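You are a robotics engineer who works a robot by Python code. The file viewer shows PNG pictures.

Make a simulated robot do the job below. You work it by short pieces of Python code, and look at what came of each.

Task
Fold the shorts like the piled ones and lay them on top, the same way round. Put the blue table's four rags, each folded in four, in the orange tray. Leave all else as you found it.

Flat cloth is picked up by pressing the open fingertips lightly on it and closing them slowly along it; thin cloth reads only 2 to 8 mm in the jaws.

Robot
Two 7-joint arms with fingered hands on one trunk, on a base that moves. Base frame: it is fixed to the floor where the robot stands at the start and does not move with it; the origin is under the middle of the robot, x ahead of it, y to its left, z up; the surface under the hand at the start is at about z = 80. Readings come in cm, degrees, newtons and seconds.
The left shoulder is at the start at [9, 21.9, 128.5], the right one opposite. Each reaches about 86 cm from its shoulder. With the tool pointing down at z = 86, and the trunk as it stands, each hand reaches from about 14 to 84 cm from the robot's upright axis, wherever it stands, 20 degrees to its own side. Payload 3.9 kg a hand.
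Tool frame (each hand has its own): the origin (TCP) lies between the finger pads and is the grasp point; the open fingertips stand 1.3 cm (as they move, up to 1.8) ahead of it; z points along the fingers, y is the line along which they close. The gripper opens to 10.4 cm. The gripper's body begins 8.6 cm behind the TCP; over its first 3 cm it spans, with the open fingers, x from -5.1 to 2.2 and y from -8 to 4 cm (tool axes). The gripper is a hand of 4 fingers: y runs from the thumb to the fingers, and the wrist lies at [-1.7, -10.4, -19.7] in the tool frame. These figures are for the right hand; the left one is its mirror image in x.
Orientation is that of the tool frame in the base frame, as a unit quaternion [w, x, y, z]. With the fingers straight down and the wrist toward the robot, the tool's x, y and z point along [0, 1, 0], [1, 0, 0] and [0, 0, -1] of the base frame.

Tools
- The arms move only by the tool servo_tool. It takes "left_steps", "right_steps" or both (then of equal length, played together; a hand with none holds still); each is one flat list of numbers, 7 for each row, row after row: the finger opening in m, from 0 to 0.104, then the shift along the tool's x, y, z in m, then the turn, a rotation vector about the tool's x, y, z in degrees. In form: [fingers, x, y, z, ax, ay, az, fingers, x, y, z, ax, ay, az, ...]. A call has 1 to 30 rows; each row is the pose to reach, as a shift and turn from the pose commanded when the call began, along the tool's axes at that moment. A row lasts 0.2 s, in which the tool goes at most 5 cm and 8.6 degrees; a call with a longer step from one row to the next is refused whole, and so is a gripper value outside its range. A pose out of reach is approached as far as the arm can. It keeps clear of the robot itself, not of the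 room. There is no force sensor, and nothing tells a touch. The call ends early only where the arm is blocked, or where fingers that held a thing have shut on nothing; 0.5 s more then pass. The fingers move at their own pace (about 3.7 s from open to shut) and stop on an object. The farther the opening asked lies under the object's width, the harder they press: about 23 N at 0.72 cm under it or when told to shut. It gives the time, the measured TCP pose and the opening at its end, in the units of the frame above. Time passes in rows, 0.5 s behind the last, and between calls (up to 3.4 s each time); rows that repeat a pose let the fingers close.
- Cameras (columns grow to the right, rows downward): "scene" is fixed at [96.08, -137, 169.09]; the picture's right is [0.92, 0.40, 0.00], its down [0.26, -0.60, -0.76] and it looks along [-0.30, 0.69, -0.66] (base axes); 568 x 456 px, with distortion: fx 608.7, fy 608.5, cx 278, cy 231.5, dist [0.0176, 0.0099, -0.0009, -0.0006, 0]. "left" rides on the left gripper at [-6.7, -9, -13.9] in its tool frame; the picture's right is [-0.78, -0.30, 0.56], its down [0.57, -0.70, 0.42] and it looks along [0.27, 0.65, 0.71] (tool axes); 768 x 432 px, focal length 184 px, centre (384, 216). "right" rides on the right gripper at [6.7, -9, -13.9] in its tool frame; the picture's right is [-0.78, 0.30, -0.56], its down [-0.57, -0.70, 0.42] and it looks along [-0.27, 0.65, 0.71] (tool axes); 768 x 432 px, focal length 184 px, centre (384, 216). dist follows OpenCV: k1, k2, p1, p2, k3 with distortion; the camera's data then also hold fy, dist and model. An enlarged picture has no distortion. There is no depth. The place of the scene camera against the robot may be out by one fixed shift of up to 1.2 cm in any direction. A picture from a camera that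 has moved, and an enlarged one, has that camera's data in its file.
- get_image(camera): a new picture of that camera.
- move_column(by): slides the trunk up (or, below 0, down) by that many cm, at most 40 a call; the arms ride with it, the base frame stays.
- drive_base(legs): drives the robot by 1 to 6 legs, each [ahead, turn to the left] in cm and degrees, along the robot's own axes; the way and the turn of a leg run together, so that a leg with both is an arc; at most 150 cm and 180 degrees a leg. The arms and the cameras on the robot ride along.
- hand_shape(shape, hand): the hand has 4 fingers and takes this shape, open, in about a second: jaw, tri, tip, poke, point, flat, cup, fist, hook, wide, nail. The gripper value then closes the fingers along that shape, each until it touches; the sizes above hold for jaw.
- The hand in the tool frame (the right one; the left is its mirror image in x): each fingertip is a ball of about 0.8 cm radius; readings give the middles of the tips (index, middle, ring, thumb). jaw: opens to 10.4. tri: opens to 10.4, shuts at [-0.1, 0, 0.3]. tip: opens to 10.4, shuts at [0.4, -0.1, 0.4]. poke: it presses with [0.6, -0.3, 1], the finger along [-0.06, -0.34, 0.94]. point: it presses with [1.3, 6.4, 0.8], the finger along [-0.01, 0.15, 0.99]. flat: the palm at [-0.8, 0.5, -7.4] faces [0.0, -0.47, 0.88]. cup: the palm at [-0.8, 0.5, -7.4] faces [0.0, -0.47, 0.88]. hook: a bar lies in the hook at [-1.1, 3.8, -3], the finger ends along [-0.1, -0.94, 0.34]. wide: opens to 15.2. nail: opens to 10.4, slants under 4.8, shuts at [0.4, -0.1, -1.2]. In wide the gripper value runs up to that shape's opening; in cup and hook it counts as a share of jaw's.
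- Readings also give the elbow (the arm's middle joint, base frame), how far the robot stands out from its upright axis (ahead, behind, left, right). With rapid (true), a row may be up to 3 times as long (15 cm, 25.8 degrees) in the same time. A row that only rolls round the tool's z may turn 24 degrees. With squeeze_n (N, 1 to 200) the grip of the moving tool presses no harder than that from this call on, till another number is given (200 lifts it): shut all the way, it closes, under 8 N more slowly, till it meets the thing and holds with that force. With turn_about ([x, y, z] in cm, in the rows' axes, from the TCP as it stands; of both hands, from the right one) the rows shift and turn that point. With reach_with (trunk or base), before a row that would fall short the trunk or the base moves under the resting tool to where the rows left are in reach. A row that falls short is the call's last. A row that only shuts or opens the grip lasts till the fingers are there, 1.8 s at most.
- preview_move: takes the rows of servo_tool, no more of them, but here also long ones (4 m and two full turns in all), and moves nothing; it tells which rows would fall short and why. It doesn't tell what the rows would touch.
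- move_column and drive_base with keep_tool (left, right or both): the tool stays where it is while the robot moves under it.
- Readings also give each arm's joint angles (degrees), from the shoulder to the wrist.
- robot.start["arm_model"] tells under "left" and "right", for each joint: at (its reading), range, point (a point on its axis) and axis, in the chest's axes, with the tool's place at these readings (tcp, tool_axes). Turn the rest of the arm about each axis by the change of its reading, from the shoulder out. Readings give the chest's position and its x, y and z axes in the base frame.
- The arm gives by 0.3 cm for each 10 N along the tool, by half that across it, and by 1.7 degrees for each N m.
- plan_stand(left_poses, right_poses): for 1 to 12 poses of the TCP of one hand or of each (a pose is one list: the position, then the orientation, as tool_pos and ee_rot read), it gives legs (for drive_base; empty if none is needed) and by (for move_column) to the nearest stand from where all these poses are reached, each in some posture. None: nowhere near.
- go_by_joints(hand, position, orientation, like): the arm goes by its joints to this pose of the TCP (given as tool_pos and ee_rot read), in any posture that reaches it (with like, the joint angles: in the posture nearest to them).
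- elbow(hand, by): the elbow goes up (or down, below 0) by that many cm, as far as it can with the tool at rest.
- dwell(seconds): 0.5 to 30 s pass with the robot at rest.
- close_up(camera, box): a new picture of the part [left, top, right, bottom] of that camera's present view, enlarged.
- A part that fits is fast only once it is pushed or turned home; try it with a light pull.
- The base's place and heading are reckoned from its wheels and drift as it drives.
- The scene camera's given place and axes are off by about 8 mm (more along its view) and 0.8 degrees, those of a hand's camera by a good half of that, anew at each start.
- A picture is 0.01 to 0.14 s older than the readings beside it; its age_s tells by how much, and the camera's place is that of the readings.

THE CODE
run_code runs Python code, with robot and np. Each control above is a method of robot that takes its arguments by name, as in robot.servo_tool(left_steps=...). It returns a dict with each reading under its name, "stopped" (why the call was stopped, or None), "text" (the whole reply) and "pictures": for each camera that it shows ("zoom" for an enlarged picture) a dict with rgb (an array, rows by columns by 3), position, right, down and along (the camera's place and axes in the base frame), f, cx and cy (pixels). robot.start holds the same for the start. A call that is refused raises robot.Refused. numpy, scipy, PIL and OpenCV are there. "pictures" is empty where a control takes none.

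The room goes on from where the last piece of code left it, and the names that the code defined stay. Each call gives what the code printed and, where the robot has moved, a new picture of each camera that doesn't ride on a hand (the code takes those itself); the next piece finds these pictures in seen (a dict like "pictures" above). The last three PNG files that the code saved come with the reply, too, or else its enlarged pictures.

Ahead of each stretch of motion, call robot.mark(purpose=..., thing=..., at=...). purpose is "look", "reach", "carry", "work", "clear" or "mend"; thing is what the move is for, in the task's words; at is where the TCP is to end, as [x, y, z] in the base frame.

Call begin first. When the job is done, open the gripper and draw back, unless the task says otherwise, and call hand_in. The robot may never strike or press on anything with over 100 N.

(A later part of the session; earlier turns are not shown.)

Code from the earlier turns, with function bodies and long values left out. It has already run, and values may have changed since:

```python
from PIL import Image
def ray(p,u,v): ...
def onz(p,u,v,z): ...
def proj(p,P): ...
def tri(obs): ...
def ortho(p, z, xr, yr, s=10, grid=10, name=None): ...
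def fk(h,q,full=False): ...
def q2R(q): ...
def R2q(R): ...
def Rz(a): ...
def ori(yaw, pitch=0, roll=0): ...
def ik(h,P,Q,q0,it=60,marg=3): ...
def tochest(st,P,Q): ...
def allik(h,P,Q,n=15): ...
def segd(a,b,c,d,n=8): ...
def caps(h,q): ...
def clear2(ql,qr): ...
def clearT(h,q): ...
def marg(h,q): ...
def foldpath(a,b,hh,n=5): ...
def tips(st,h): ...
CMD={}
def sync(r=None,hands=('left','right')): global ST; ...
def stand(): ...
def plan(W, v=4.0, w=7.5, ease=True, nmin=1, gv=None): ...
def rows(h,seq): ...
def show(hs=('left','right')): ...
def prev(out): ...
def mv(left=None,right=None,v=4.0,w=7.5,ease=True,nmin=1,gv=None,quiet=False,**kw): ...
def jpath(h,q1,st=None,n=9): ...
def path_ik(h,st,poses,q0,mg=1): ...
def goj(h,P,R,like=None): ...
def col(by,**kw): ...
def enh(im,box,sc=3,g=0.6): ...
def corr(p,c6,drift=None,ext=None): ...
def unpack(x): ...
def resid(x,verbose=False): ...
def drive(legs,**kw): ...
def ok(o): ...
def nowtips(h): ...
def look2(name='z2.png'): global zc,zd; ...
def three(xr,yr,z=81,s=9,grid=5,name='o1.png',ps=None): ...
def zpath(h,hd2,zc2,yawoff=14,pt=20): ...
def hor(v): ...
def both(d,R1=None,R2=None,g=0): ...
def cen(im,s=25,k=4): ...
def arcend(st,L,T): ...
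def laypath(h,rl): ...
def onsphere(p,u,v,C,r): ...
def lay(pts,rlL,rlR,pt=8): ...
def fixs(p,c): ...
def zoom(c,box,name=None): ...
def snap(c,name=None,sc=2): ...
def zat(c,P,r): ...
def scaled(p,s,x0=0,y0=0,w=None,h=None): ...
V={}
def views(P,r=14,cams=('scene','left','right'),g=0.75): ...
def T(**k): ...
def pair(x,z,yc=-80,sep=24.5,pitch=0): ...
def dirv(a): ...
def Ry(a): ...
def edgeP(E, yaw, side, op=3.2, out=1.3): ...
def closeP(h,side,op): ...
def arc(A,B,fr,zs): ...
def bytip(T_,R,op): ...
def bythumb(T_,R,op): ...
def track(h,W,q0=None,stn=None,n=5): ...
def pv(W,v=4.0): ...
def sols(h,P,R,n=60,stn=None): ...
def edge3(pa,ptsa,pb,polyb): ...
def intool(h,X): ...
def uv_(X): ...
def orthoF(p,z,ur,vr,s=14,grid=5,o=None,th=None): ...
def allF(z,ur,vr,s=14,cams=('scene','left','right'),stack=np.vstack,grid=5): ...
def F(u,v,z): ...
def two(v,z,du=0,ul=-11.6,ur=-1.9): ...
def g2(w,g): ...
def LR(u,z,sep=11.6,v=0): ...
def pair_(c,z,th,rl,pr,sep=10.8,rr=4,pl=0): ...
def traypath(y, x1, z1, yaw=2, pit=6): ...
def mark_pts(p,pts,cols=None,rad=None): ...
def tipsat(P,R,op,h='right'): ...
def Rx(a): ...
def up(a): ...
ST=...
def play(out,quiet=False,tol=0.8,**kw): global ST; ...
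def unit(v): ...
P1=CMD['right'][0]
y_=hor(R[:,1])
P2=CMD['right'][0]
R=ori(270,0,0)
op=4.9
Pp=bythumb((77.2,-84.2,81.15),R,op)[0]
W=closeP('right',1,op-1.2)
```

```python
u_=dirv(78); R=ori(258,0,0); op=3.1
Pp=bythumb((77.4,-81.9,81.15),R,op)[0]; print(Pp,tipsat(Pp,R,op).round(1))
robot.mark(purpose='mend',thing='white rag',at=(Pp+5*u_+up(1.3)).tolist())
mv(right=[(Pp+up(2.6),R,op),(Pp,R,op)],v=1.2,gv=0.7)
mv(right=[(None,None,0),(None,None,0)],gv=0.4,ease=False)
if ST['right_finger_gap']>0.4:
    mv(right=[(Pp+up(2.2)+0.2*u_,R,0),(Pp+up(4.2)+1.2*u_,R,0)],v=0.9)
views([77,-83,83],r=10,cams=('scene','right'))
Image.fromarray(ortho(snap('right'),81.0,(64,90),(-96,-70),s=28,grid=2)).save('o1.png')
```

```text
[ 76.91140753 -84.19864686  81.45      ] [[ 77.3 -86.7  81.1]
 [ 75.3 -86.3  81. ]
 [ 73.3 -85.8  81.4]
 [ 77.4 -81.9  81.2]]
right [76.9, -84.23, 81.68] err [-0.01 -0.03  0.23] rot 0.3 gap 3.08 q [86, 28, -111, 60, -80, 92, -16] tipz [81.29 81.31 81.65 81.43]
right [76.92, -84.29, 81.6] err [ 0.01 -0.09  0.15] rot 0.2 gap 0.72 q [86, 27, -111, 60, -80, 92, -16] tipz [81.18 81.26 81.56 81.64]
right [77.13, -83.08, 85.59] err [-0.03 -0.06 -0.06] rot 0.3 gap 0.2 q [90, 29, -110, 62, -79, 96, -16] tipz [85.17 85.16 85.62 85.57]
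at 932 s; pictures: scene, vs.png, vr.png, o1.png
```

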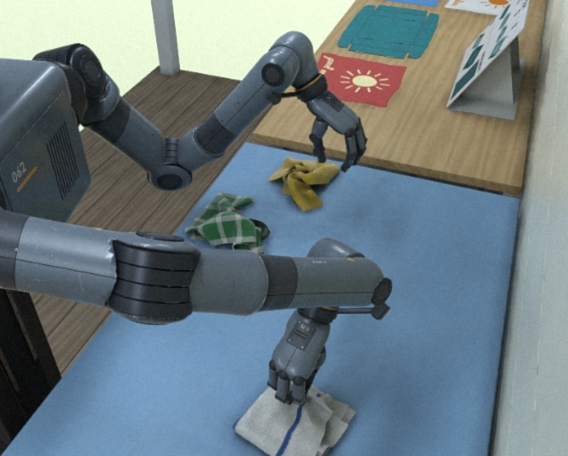

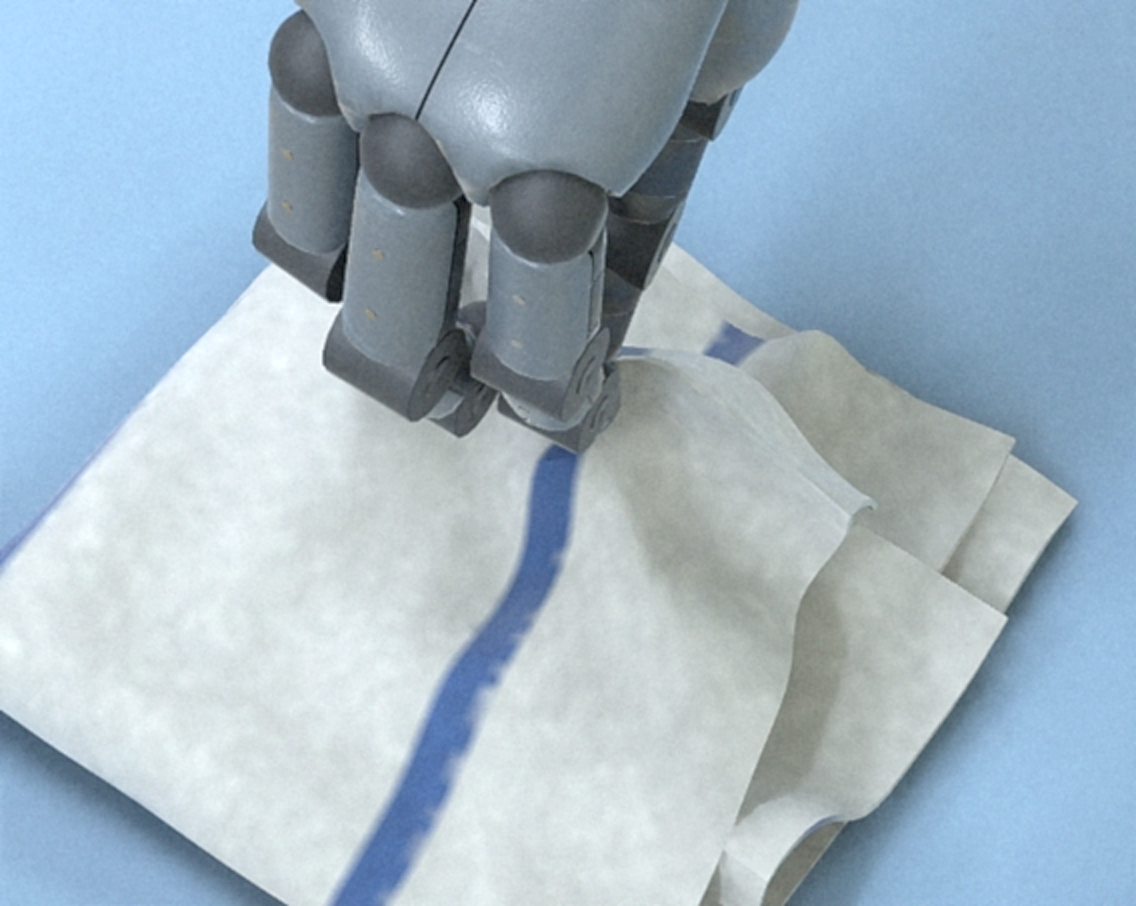

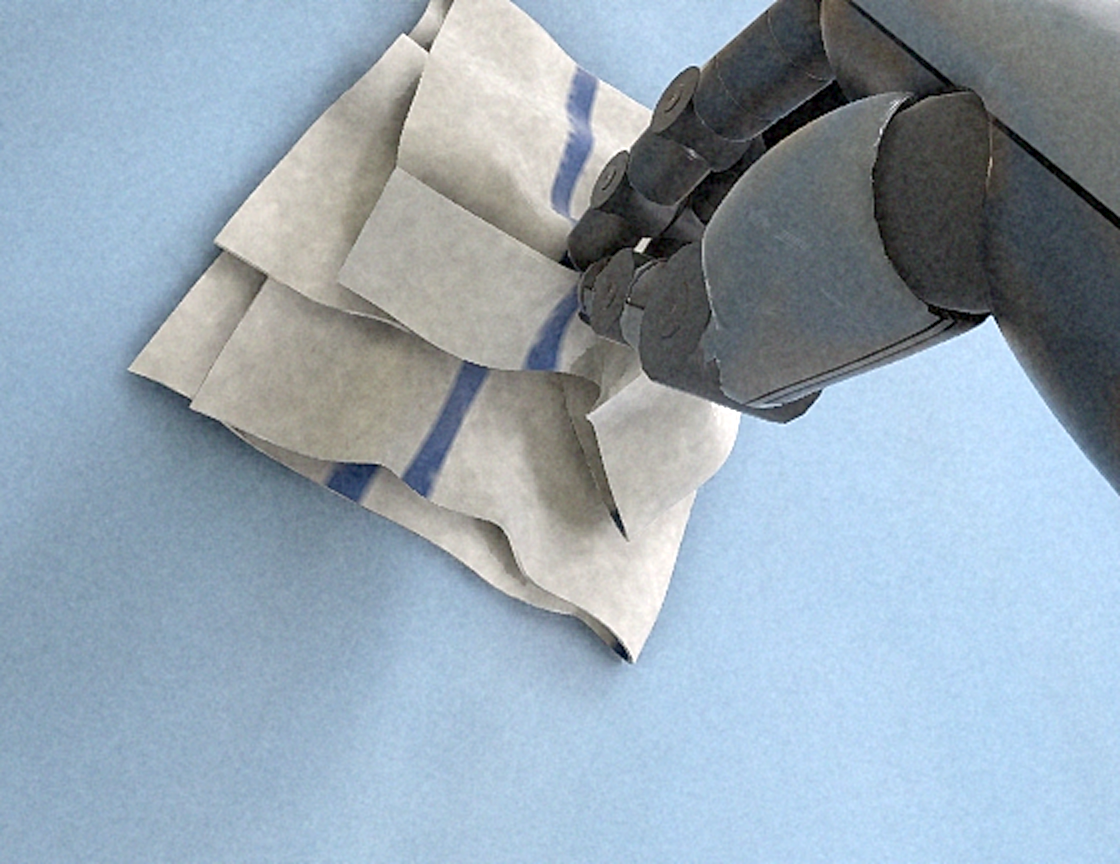

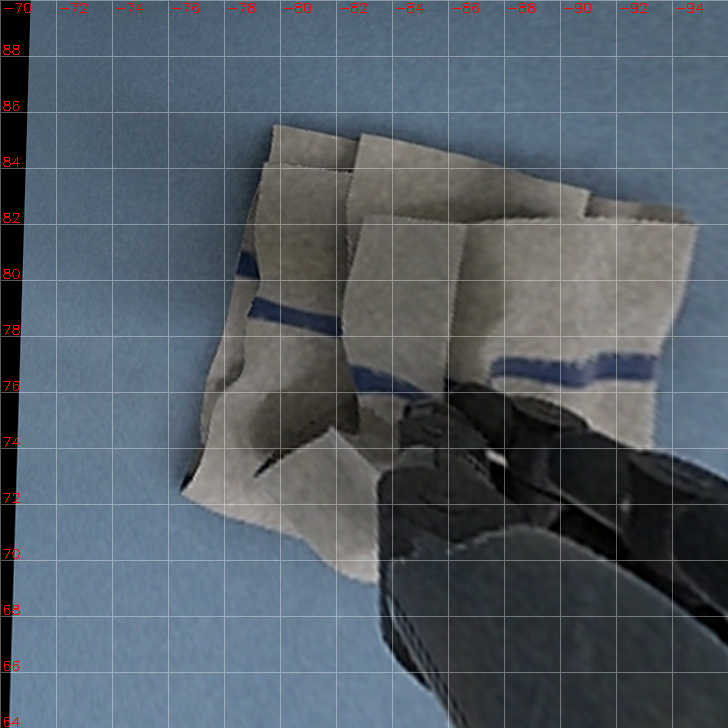

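```python
robot.mark(purpose='mend',thing='white rag',at=[76,-80,97])
W={'right':[((77,-82,91),ori(260,-6,0),0),((76,-81,97),ori(262,-14,0),0)],'left':[((72,-50,98),ori(0,0,-30),3.6),((78,-60,95),ori(0,0,-62),3.8)]}
track('right',W['right']); track('left',W['left'])
o=plan(W,v=2.0,w=6)
if ok(o):
    play(o)
    views([79,-80,92],r=9,cams=('scene','left','right'))
```

```text
right [ 77. -82.  91.] [  96   36 -108   72  -77   94  -16] 0.0
right [ 76. -81.  97.] [ 101   45 -104   82  -74   91  -16] 0.0
left [ 72. -50.  98.] [ 18  42  -4 111  67 -76  22] 0.0
left [ 78. -60.  95.] [ 22  31 -10  94  86 -61  20] 0.0
right [75.89, -81.08, 97.0] err [-0.11 -0.08 -0.  ] rot 0.5 gap 0.2 q [100, 46, -103, 82, -75, 92, -15] tipz [96.37 96.36 96.91 97.03]
left [78.07, -59.96, 94.94] err [ 0.07  0.04 -0.06] rot 0.5 gap 3.52 q [22, 14, 3, 94, 70, -76, 17] tipz [95.62 93.75 92.01 94.8 ]
at 936 s; pictures: scene, vs.png, vl.png, vr.png
```

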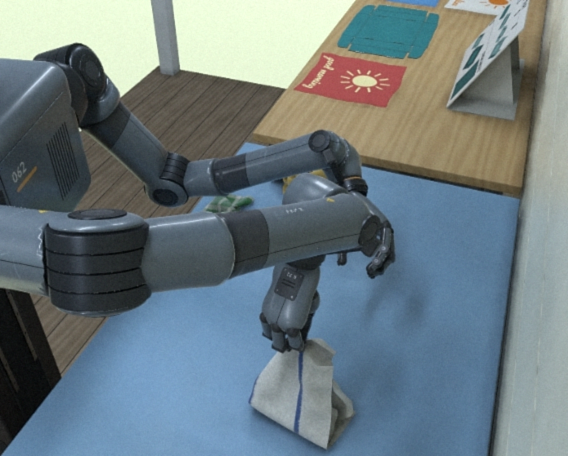

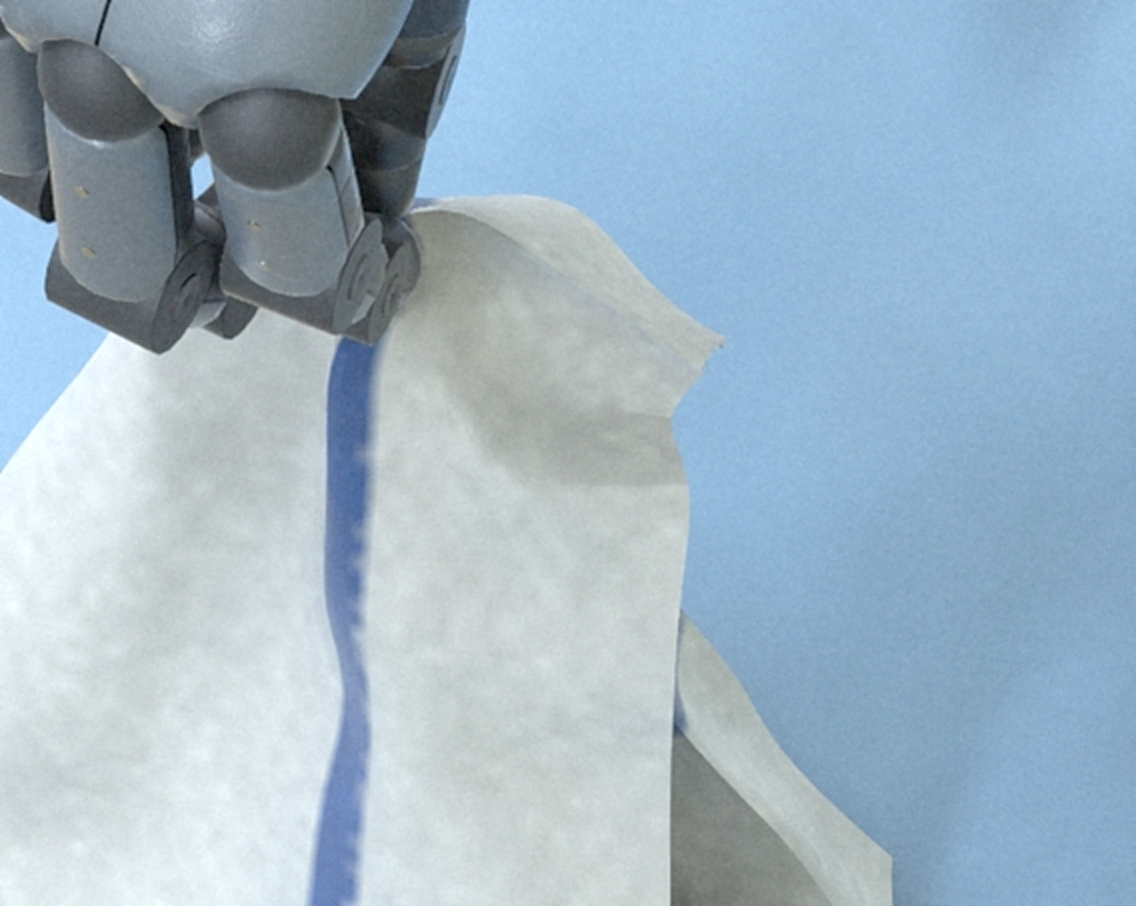

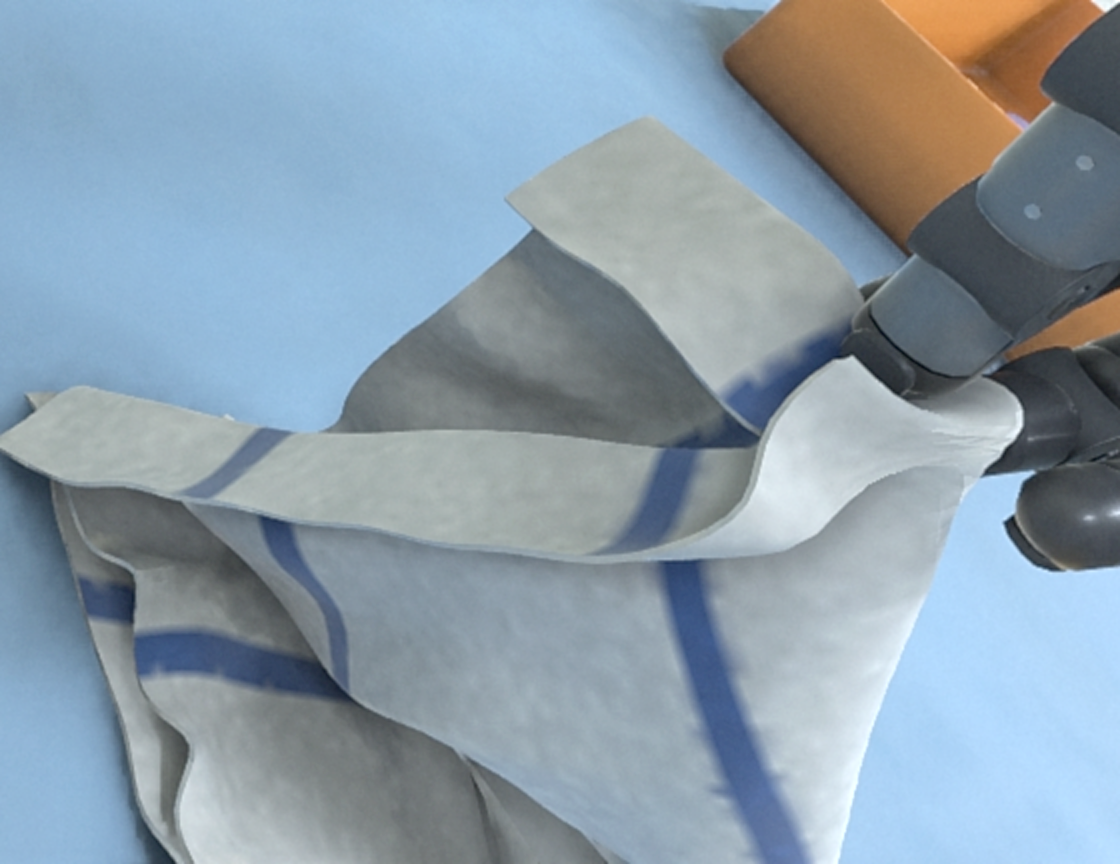

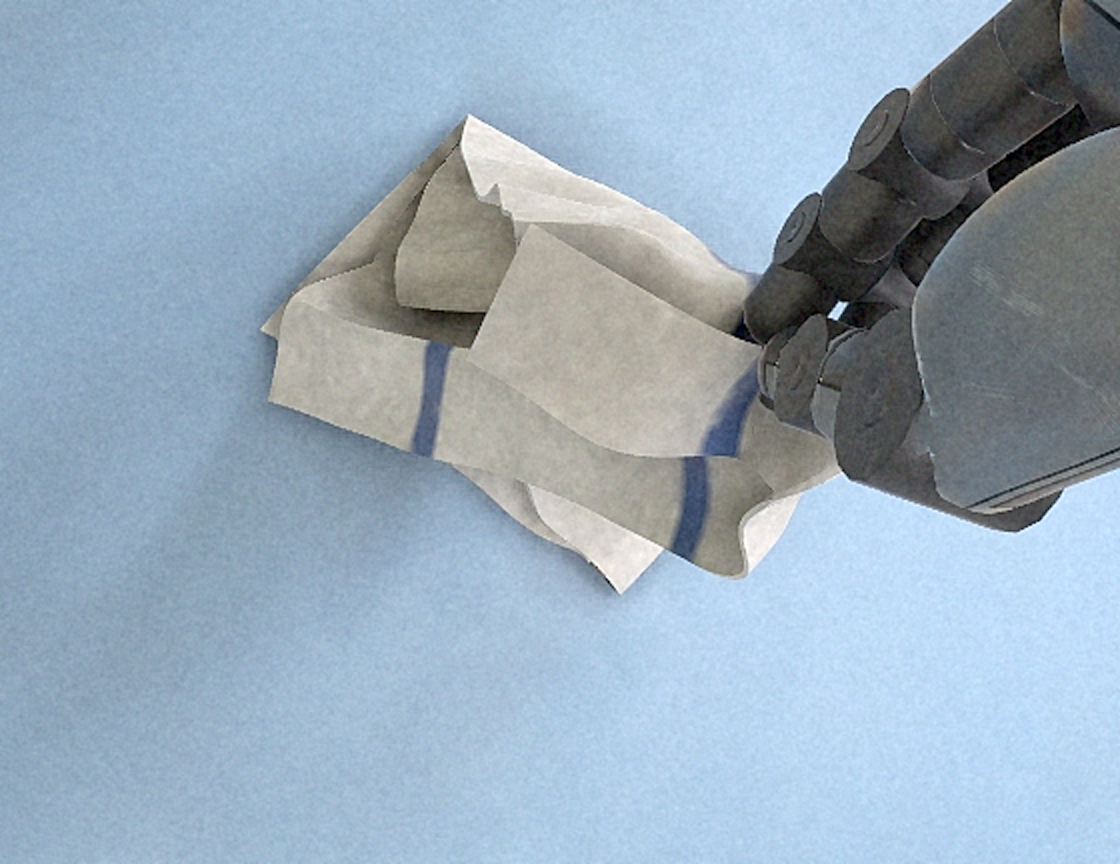

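```python
print('corner'); T(s=(722,345),l=(506,199),r=(470,350))
print('ridge end'); T(l=(648,118),r=(531,226))
print('stripe'); T(l=(735,415),r=(718,456))
print('c2'); T(l=(0,440),r=(270,401))
for X,e in edge3(V['l'],[(570,255),(625,288),(680,360)],V['r'],[(470,350),(540,402),(600,445),(640,456),(700,456)]): print(X.round(1),round(e,2))
```

```text
corner
[ 81.2 -79.3  93.7] [0.29 0.34 0.38]
ridge end
[ 81.6 -81.7  95.5] [0.24 0.24]
stripe
[ 76.2 -79.5  94.3] [0.24 0.24]
c2
[ 84.6 -78.   80. ] [0.18 0.18]
[ 80.  -79.4  93.7] 0.0
[ 78.9 -79.   94.3] 0.0
[ 77.4 -79.   94.2] 0.0
at 936 s; pictures: none, as the robot has not moved
```

```python
W={'right':[((76,-81,105),ori(262,-20,0),0),((76,-81,114),ori(262,-28,0),0)]}
track('right',W['right'])
o=plan(W,v=2.0,w=6)
if ok(o):
    play(o)
    views([78,-79,97],r=13,cams=('scene','left','right'))
```

```text
right [ 76. -81. 105.] [ 108   53 -102   87  -70   93  -18] 0.0
right [ 76. -81. 114.] [114  61 -99  88 -64  95 -21] 0.0
right [75.95, -81.11, 113.93] err [-0.05 -0.11 -0.07] rot 0.4 gap 0.2 q [110, 61, -93, 88, -67, 97, -20] tipz [113.2  113.12 113.72 114.  ]
at 941 s; pictures: scene, vs.png, vl.png, vr.png
```

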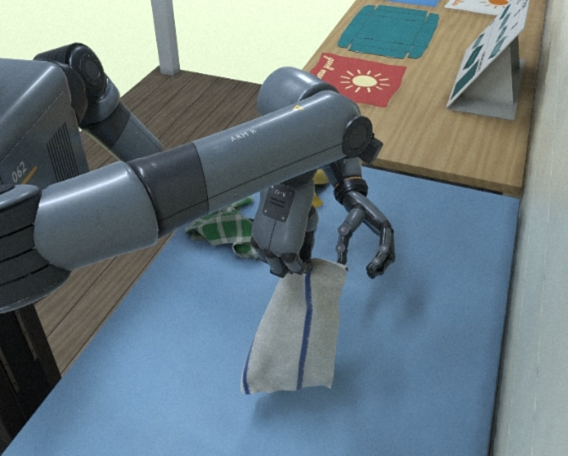

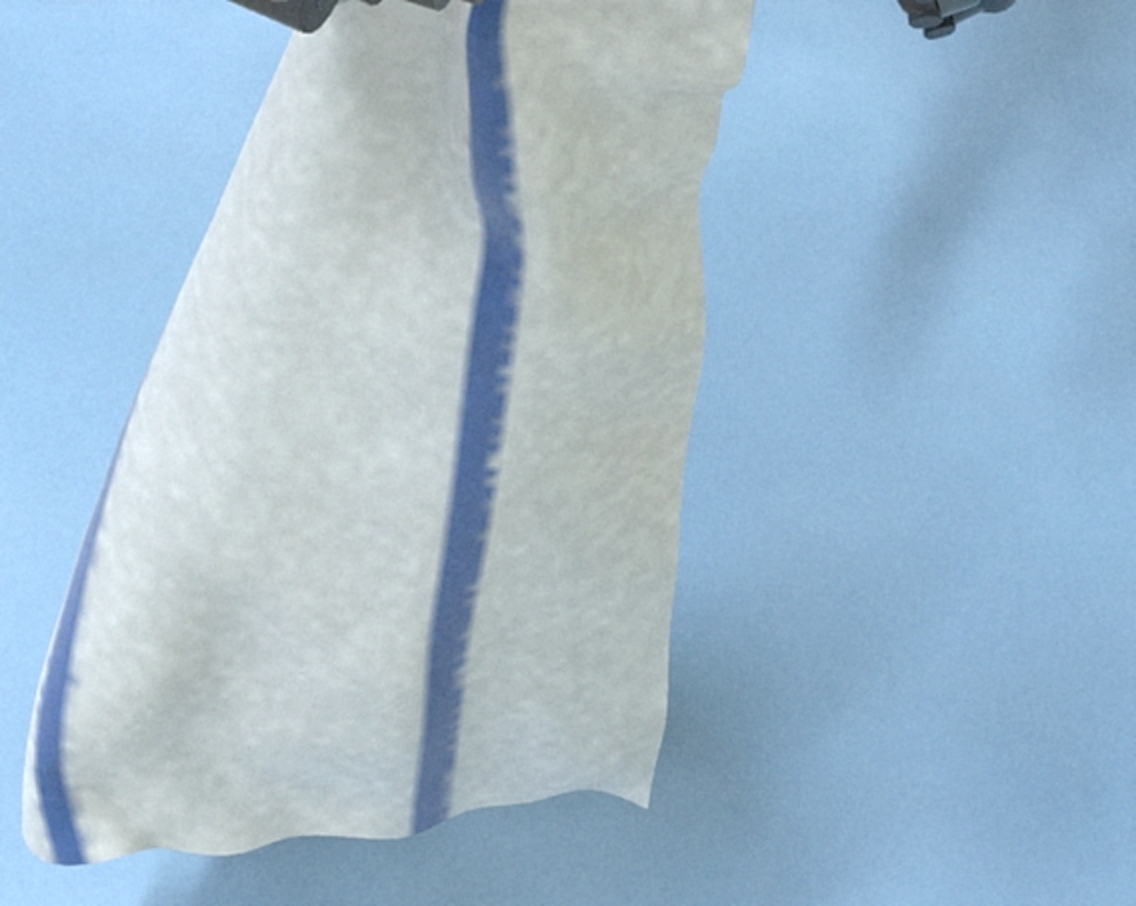

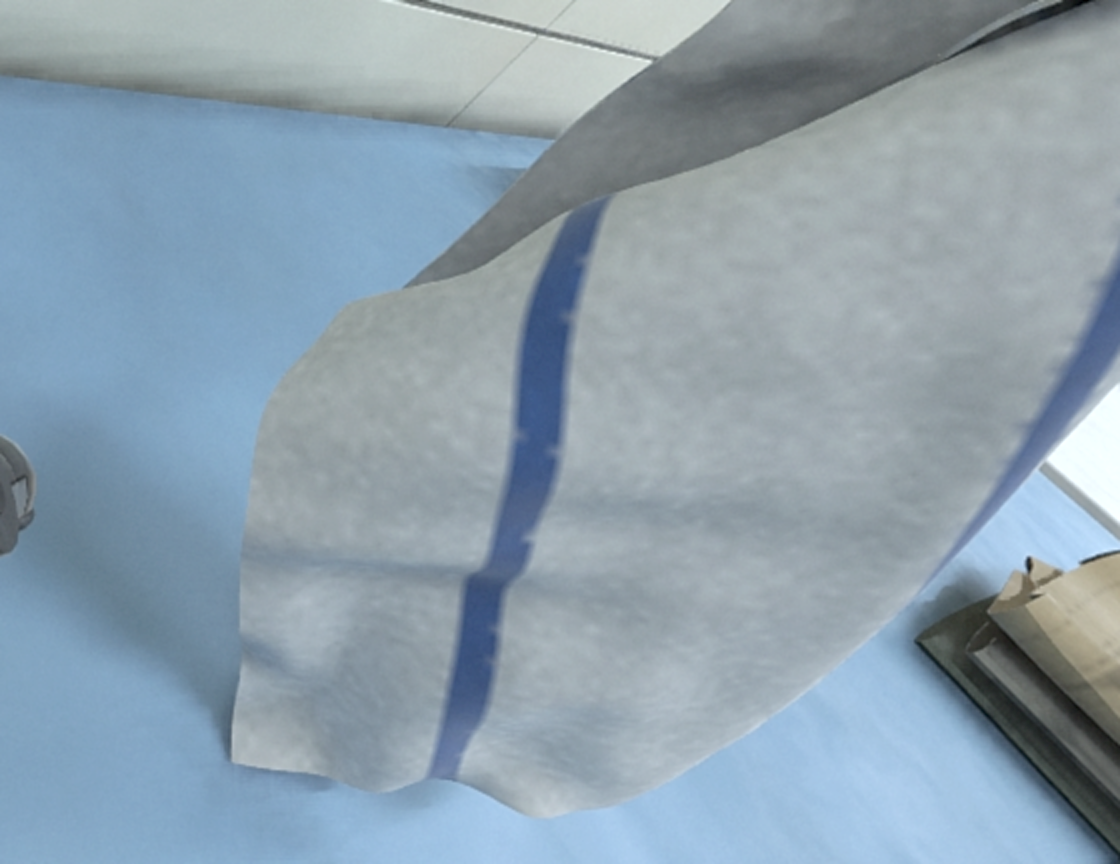

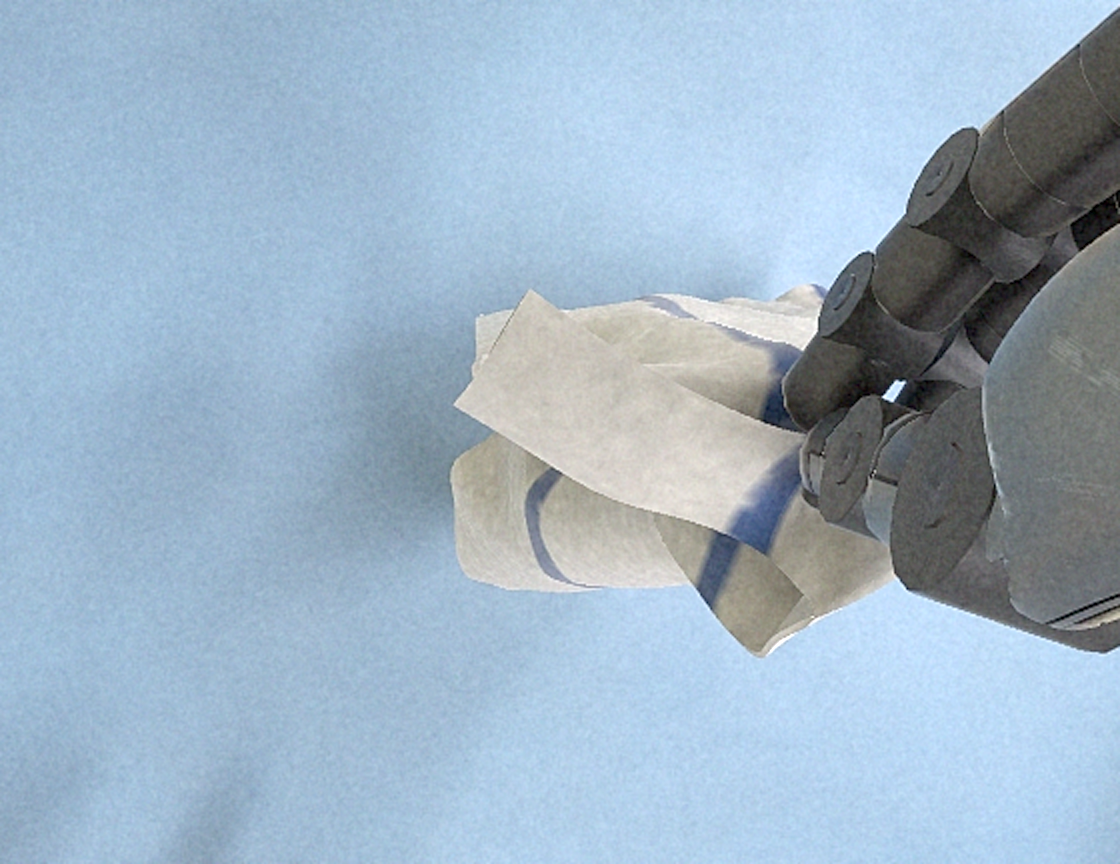

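```python
W={'right':[((76,-81,124),ori(262,-34,0),0)]}
track('right',W['right'])
o=plan(W,v=2.0,w=6)
if ok(o):
    play(o)
    robot.dwell(seconds=1.0)
    views([76,-79,95],r=10,cams=('scene','left'))
```

```text
right [ 76. -81. 124.] [122  64 -98  82 -58 100 -26] 0.0
right [75.89, -81.13, 123.97] err [-0.11 -0.13 -0.03] rot 0.4 gap 0.2 q [116, 64, -89, 82, -62, 104, -23] tipz [123.19 123.11 123.73 124.06]
at 944 s; pictures: scene, vs.png, vl.png
```

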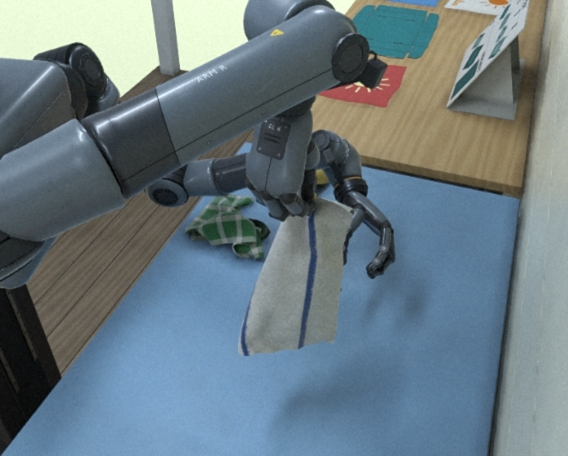

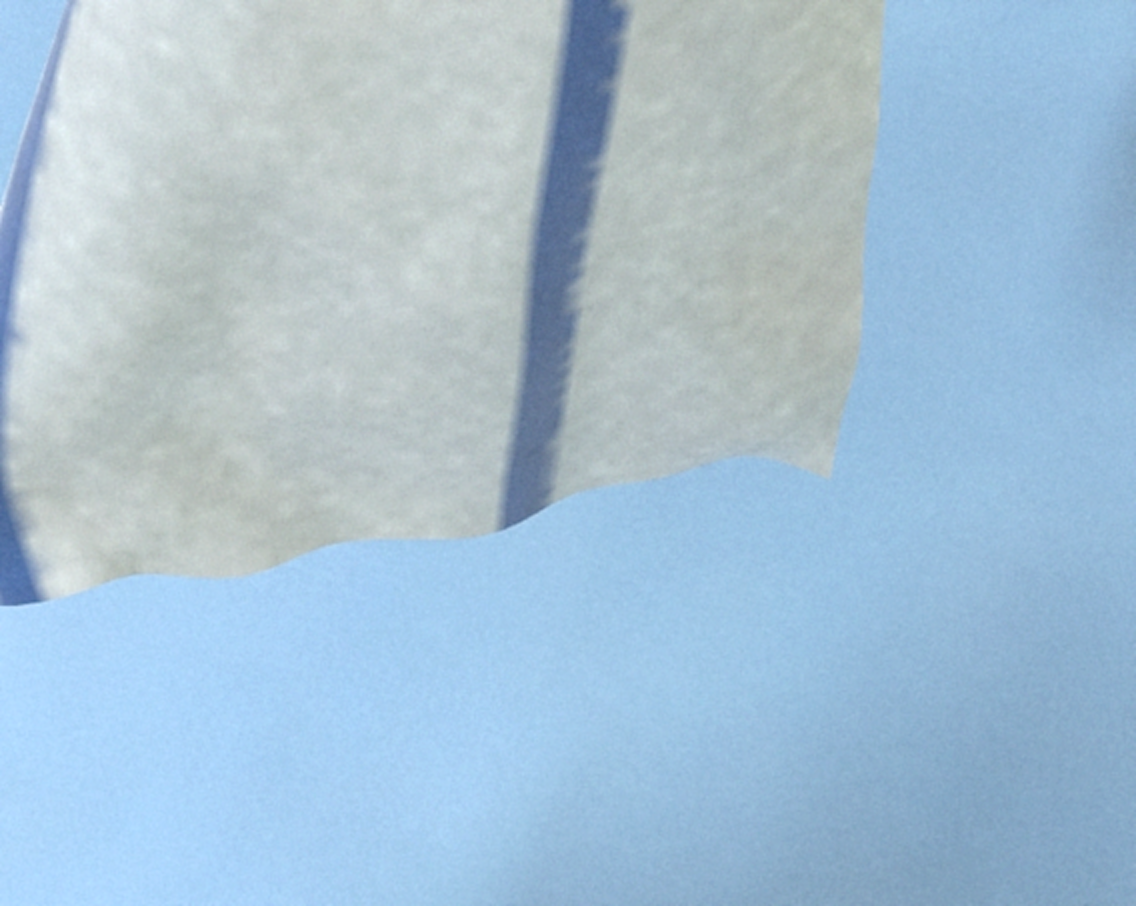

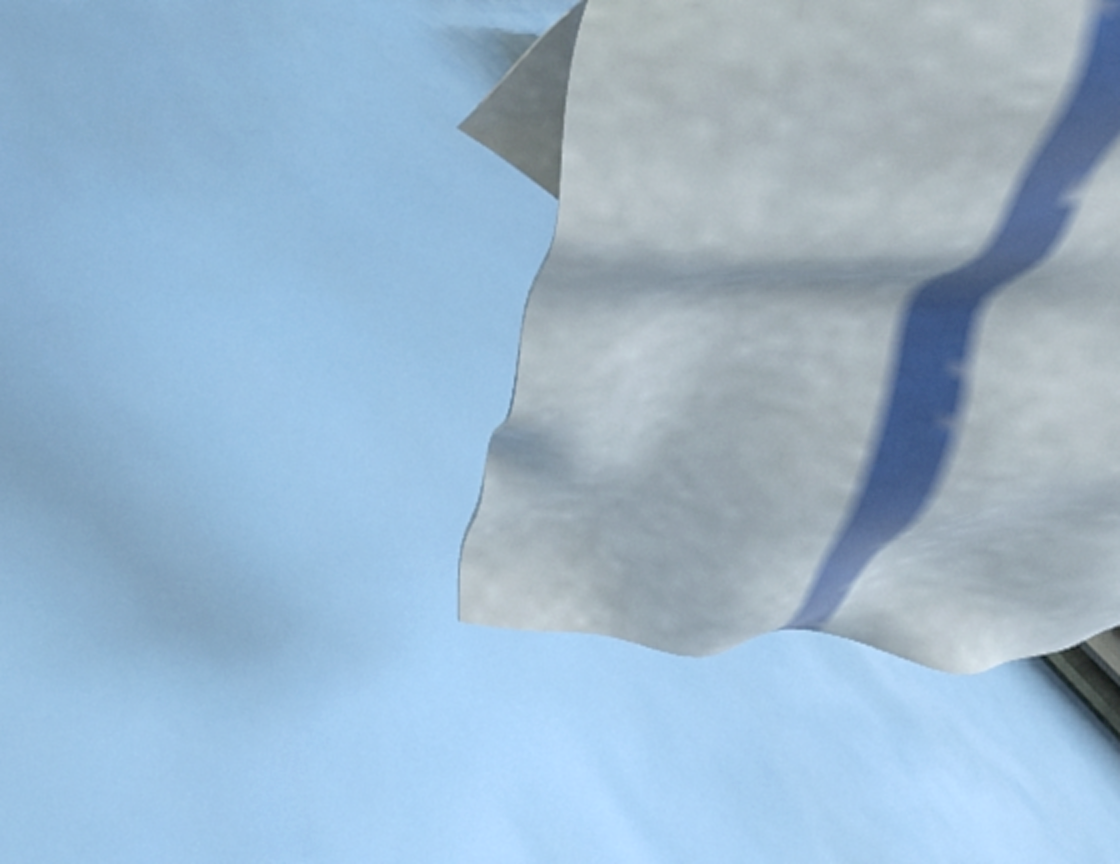

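```python
T(s=(831,477),l=(457,127))
W={'right':[((78,-82,124),ori(300,-25,0),0),((80,-82,124),ori(340,-15,0),0)]}
track('right',W['right'])
pv(W)
```

```text
[ 80.7 -79.1  96.1] [0.01 0.01]
right [ 78. -82. 124.] [ 125   59 -102   75  -65  102  -69] 0.0
right [ 80. -82. 124.] [ 123   61  -97   78  -77   94 -106] 0.0
every row is in reach
right fingertips at the last pose, as now bent (base frame): [[80.8, -81.7, 123.4], [80.2, -83.4, 123.3], [79.2, -85.1, 123.9], [79.7, -82.1, 124.0]]
at 944 s; pictures: scene
```

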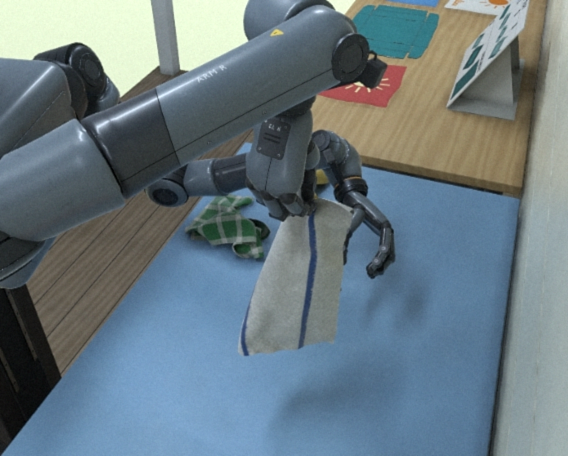

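```python
W={'right':[((78,-82,124),ori(324,-28,0),0)]}
o=plan(W,v=2.0,w=4)
if ok(o):
    play(o)
    robot.dwell(seconds=1.5)
    views([78,-78,98],r=9,cams=('scene','left'))
```

```text
right [77.94, -82.13, 123.95] err [-0.06 -0.13 -0.05] rot 0.2 gap 0.16 q [113, 61, -85, 75, -73, 104, -92] tipz [123.66 123.09 123.75 123.96]
at 951 s; pictures: scene, vs.png, vl.png
```

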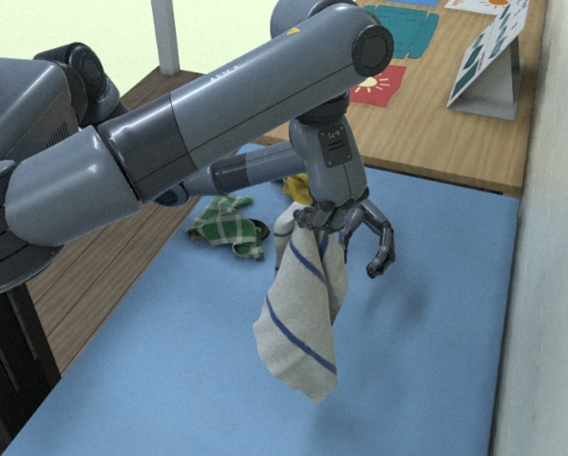

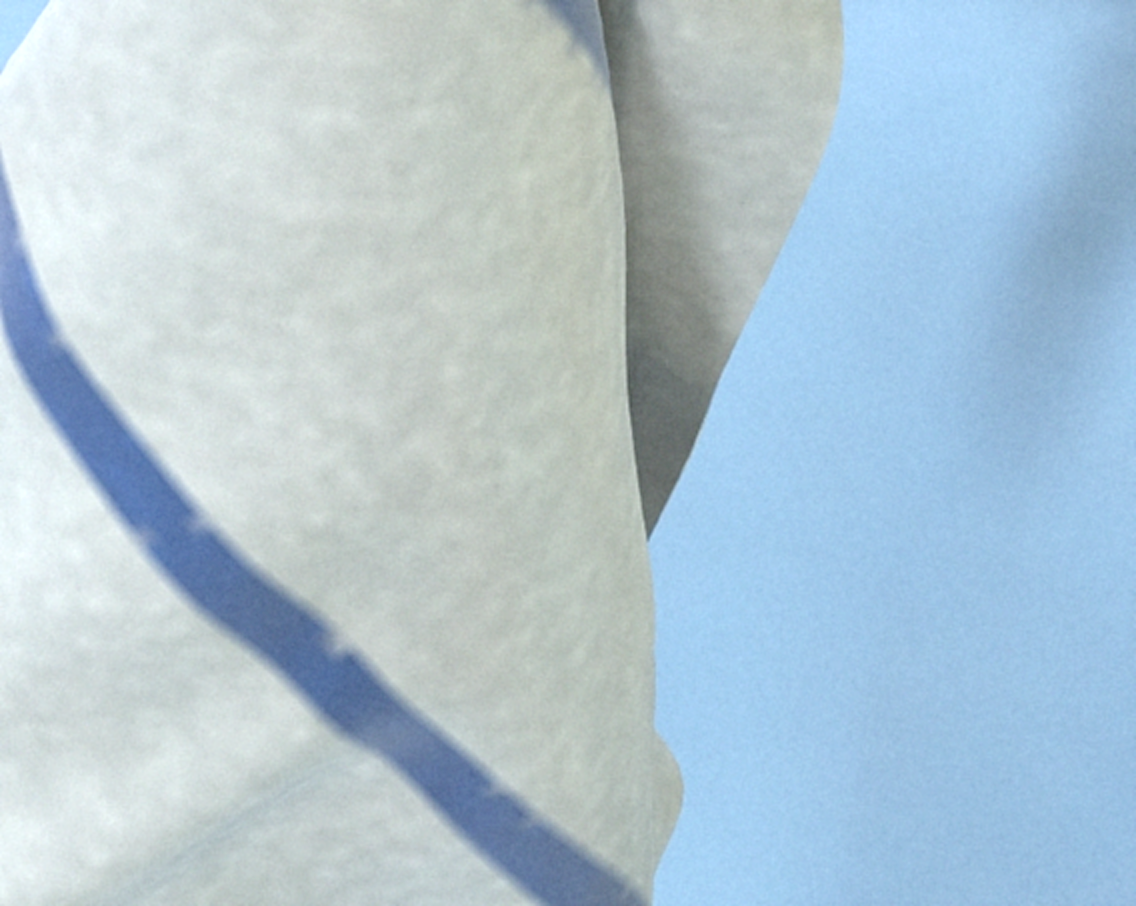

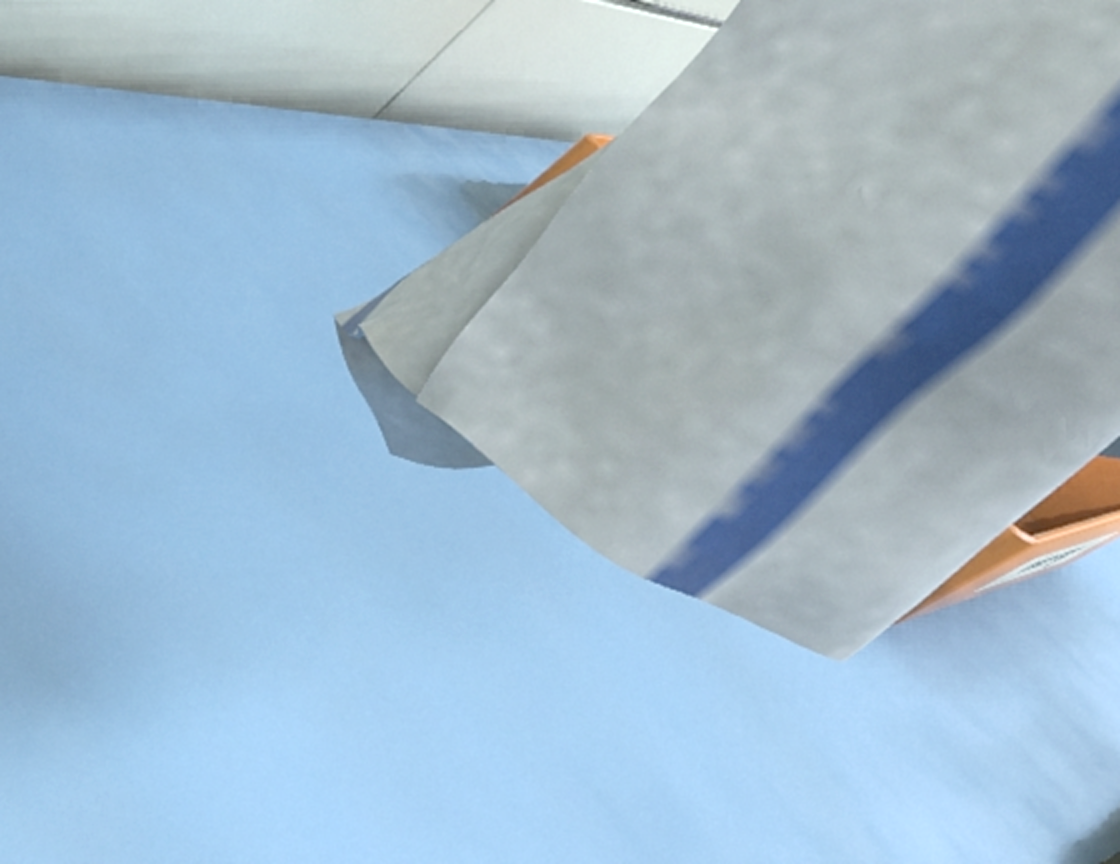

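```python
views([78,-81,105],r=20,cams=('scene','left','right'))
```

```text
at 956 s; pictures: vs.png, vl.png, vr.png
```

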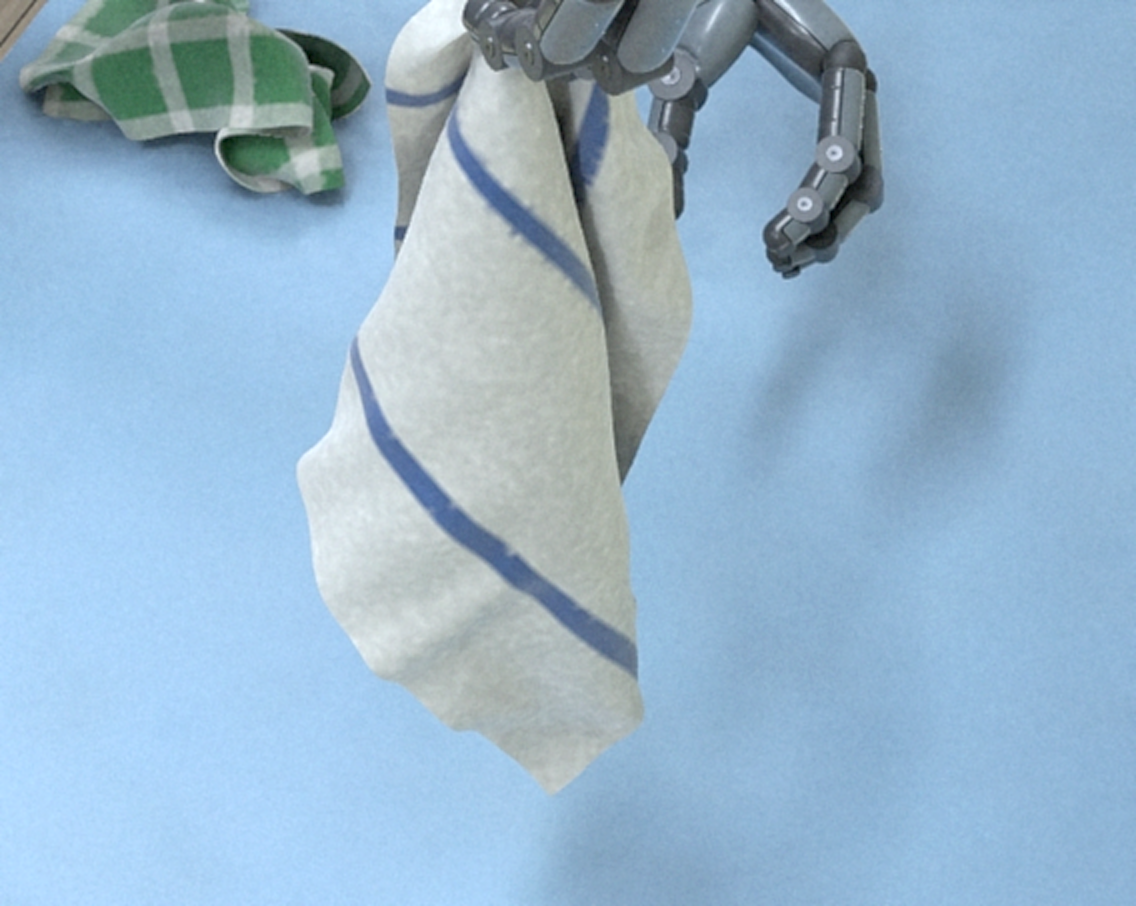

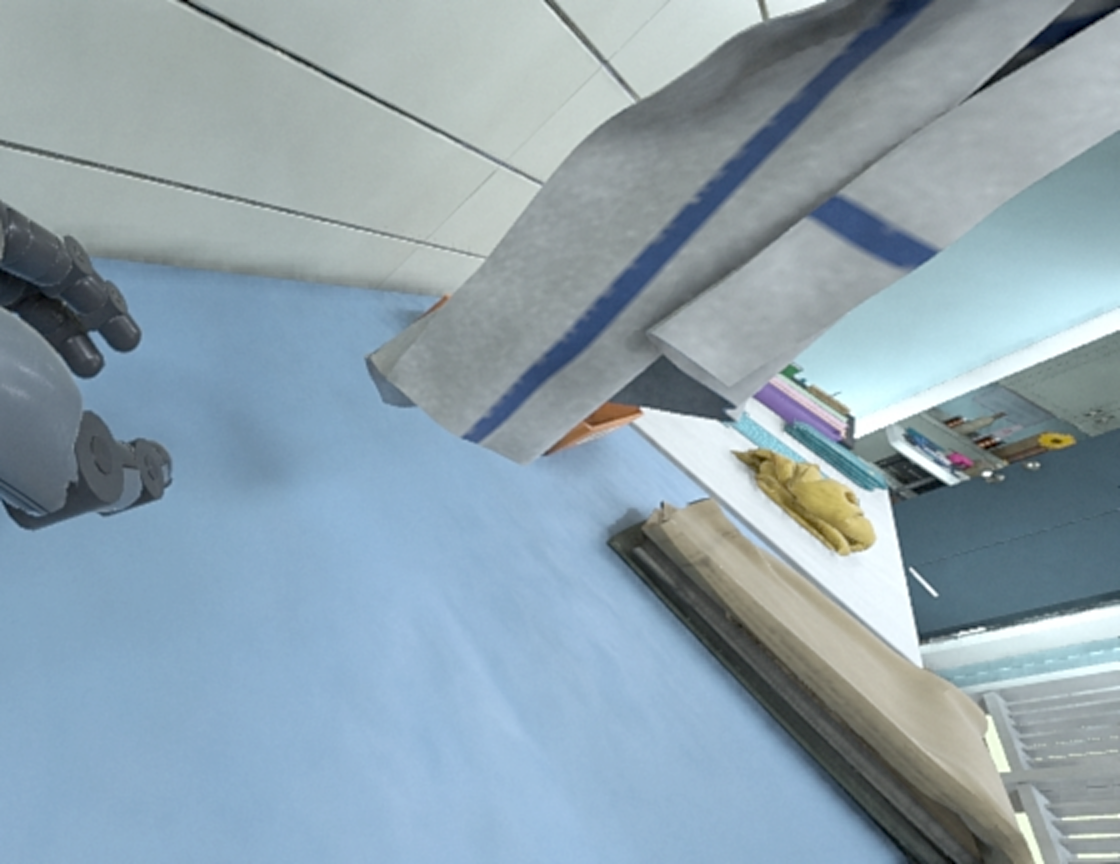

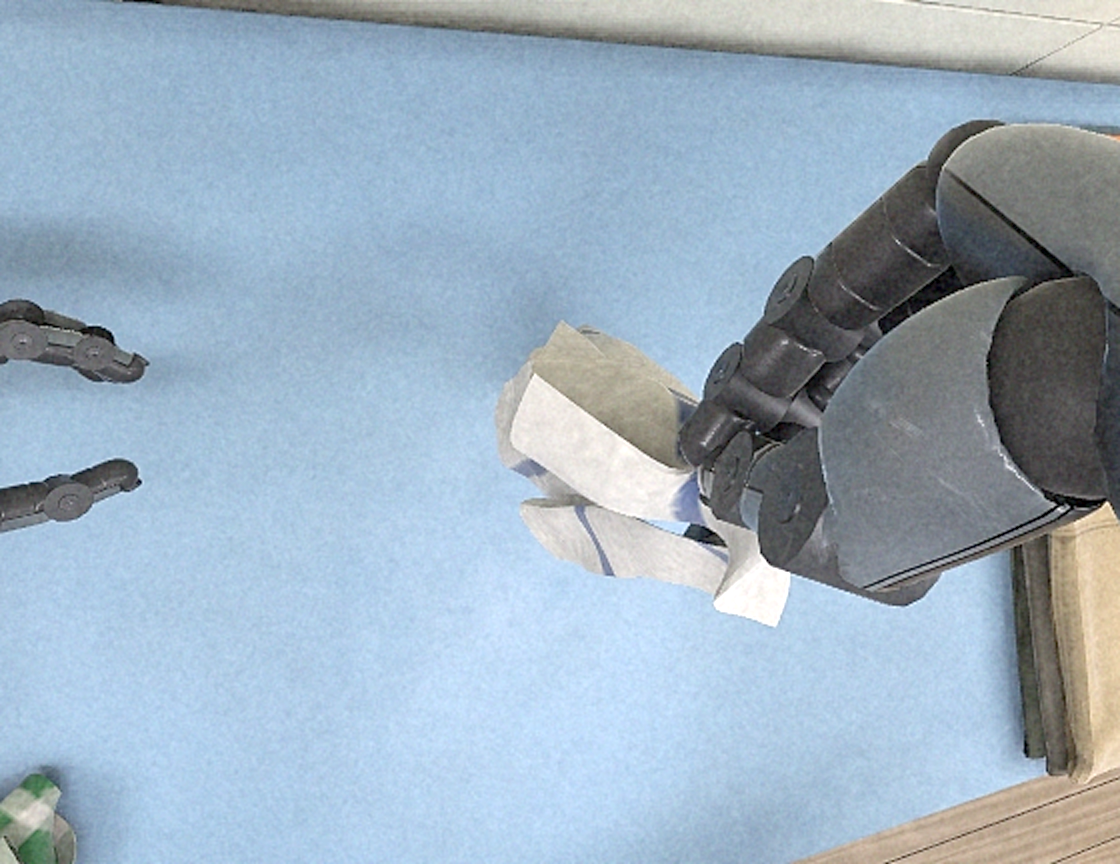

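```python
T(l=(650,333),r=(522,503)); T(l=(822,205),r=(578,507)); T(l=(925,262),r=(612,575))
views([75,-79,104],r=6,cams=('left','right'))
```

```text
[ 74.4 -79.2 104.6] [0.13 0.13]
[ 75.1 -80.8 110.8] [0.09 0.09]
[ 72.3 -82.  110.7] [0.08 0.08]
at 960 s; pictures: vl.png, vr.png
```

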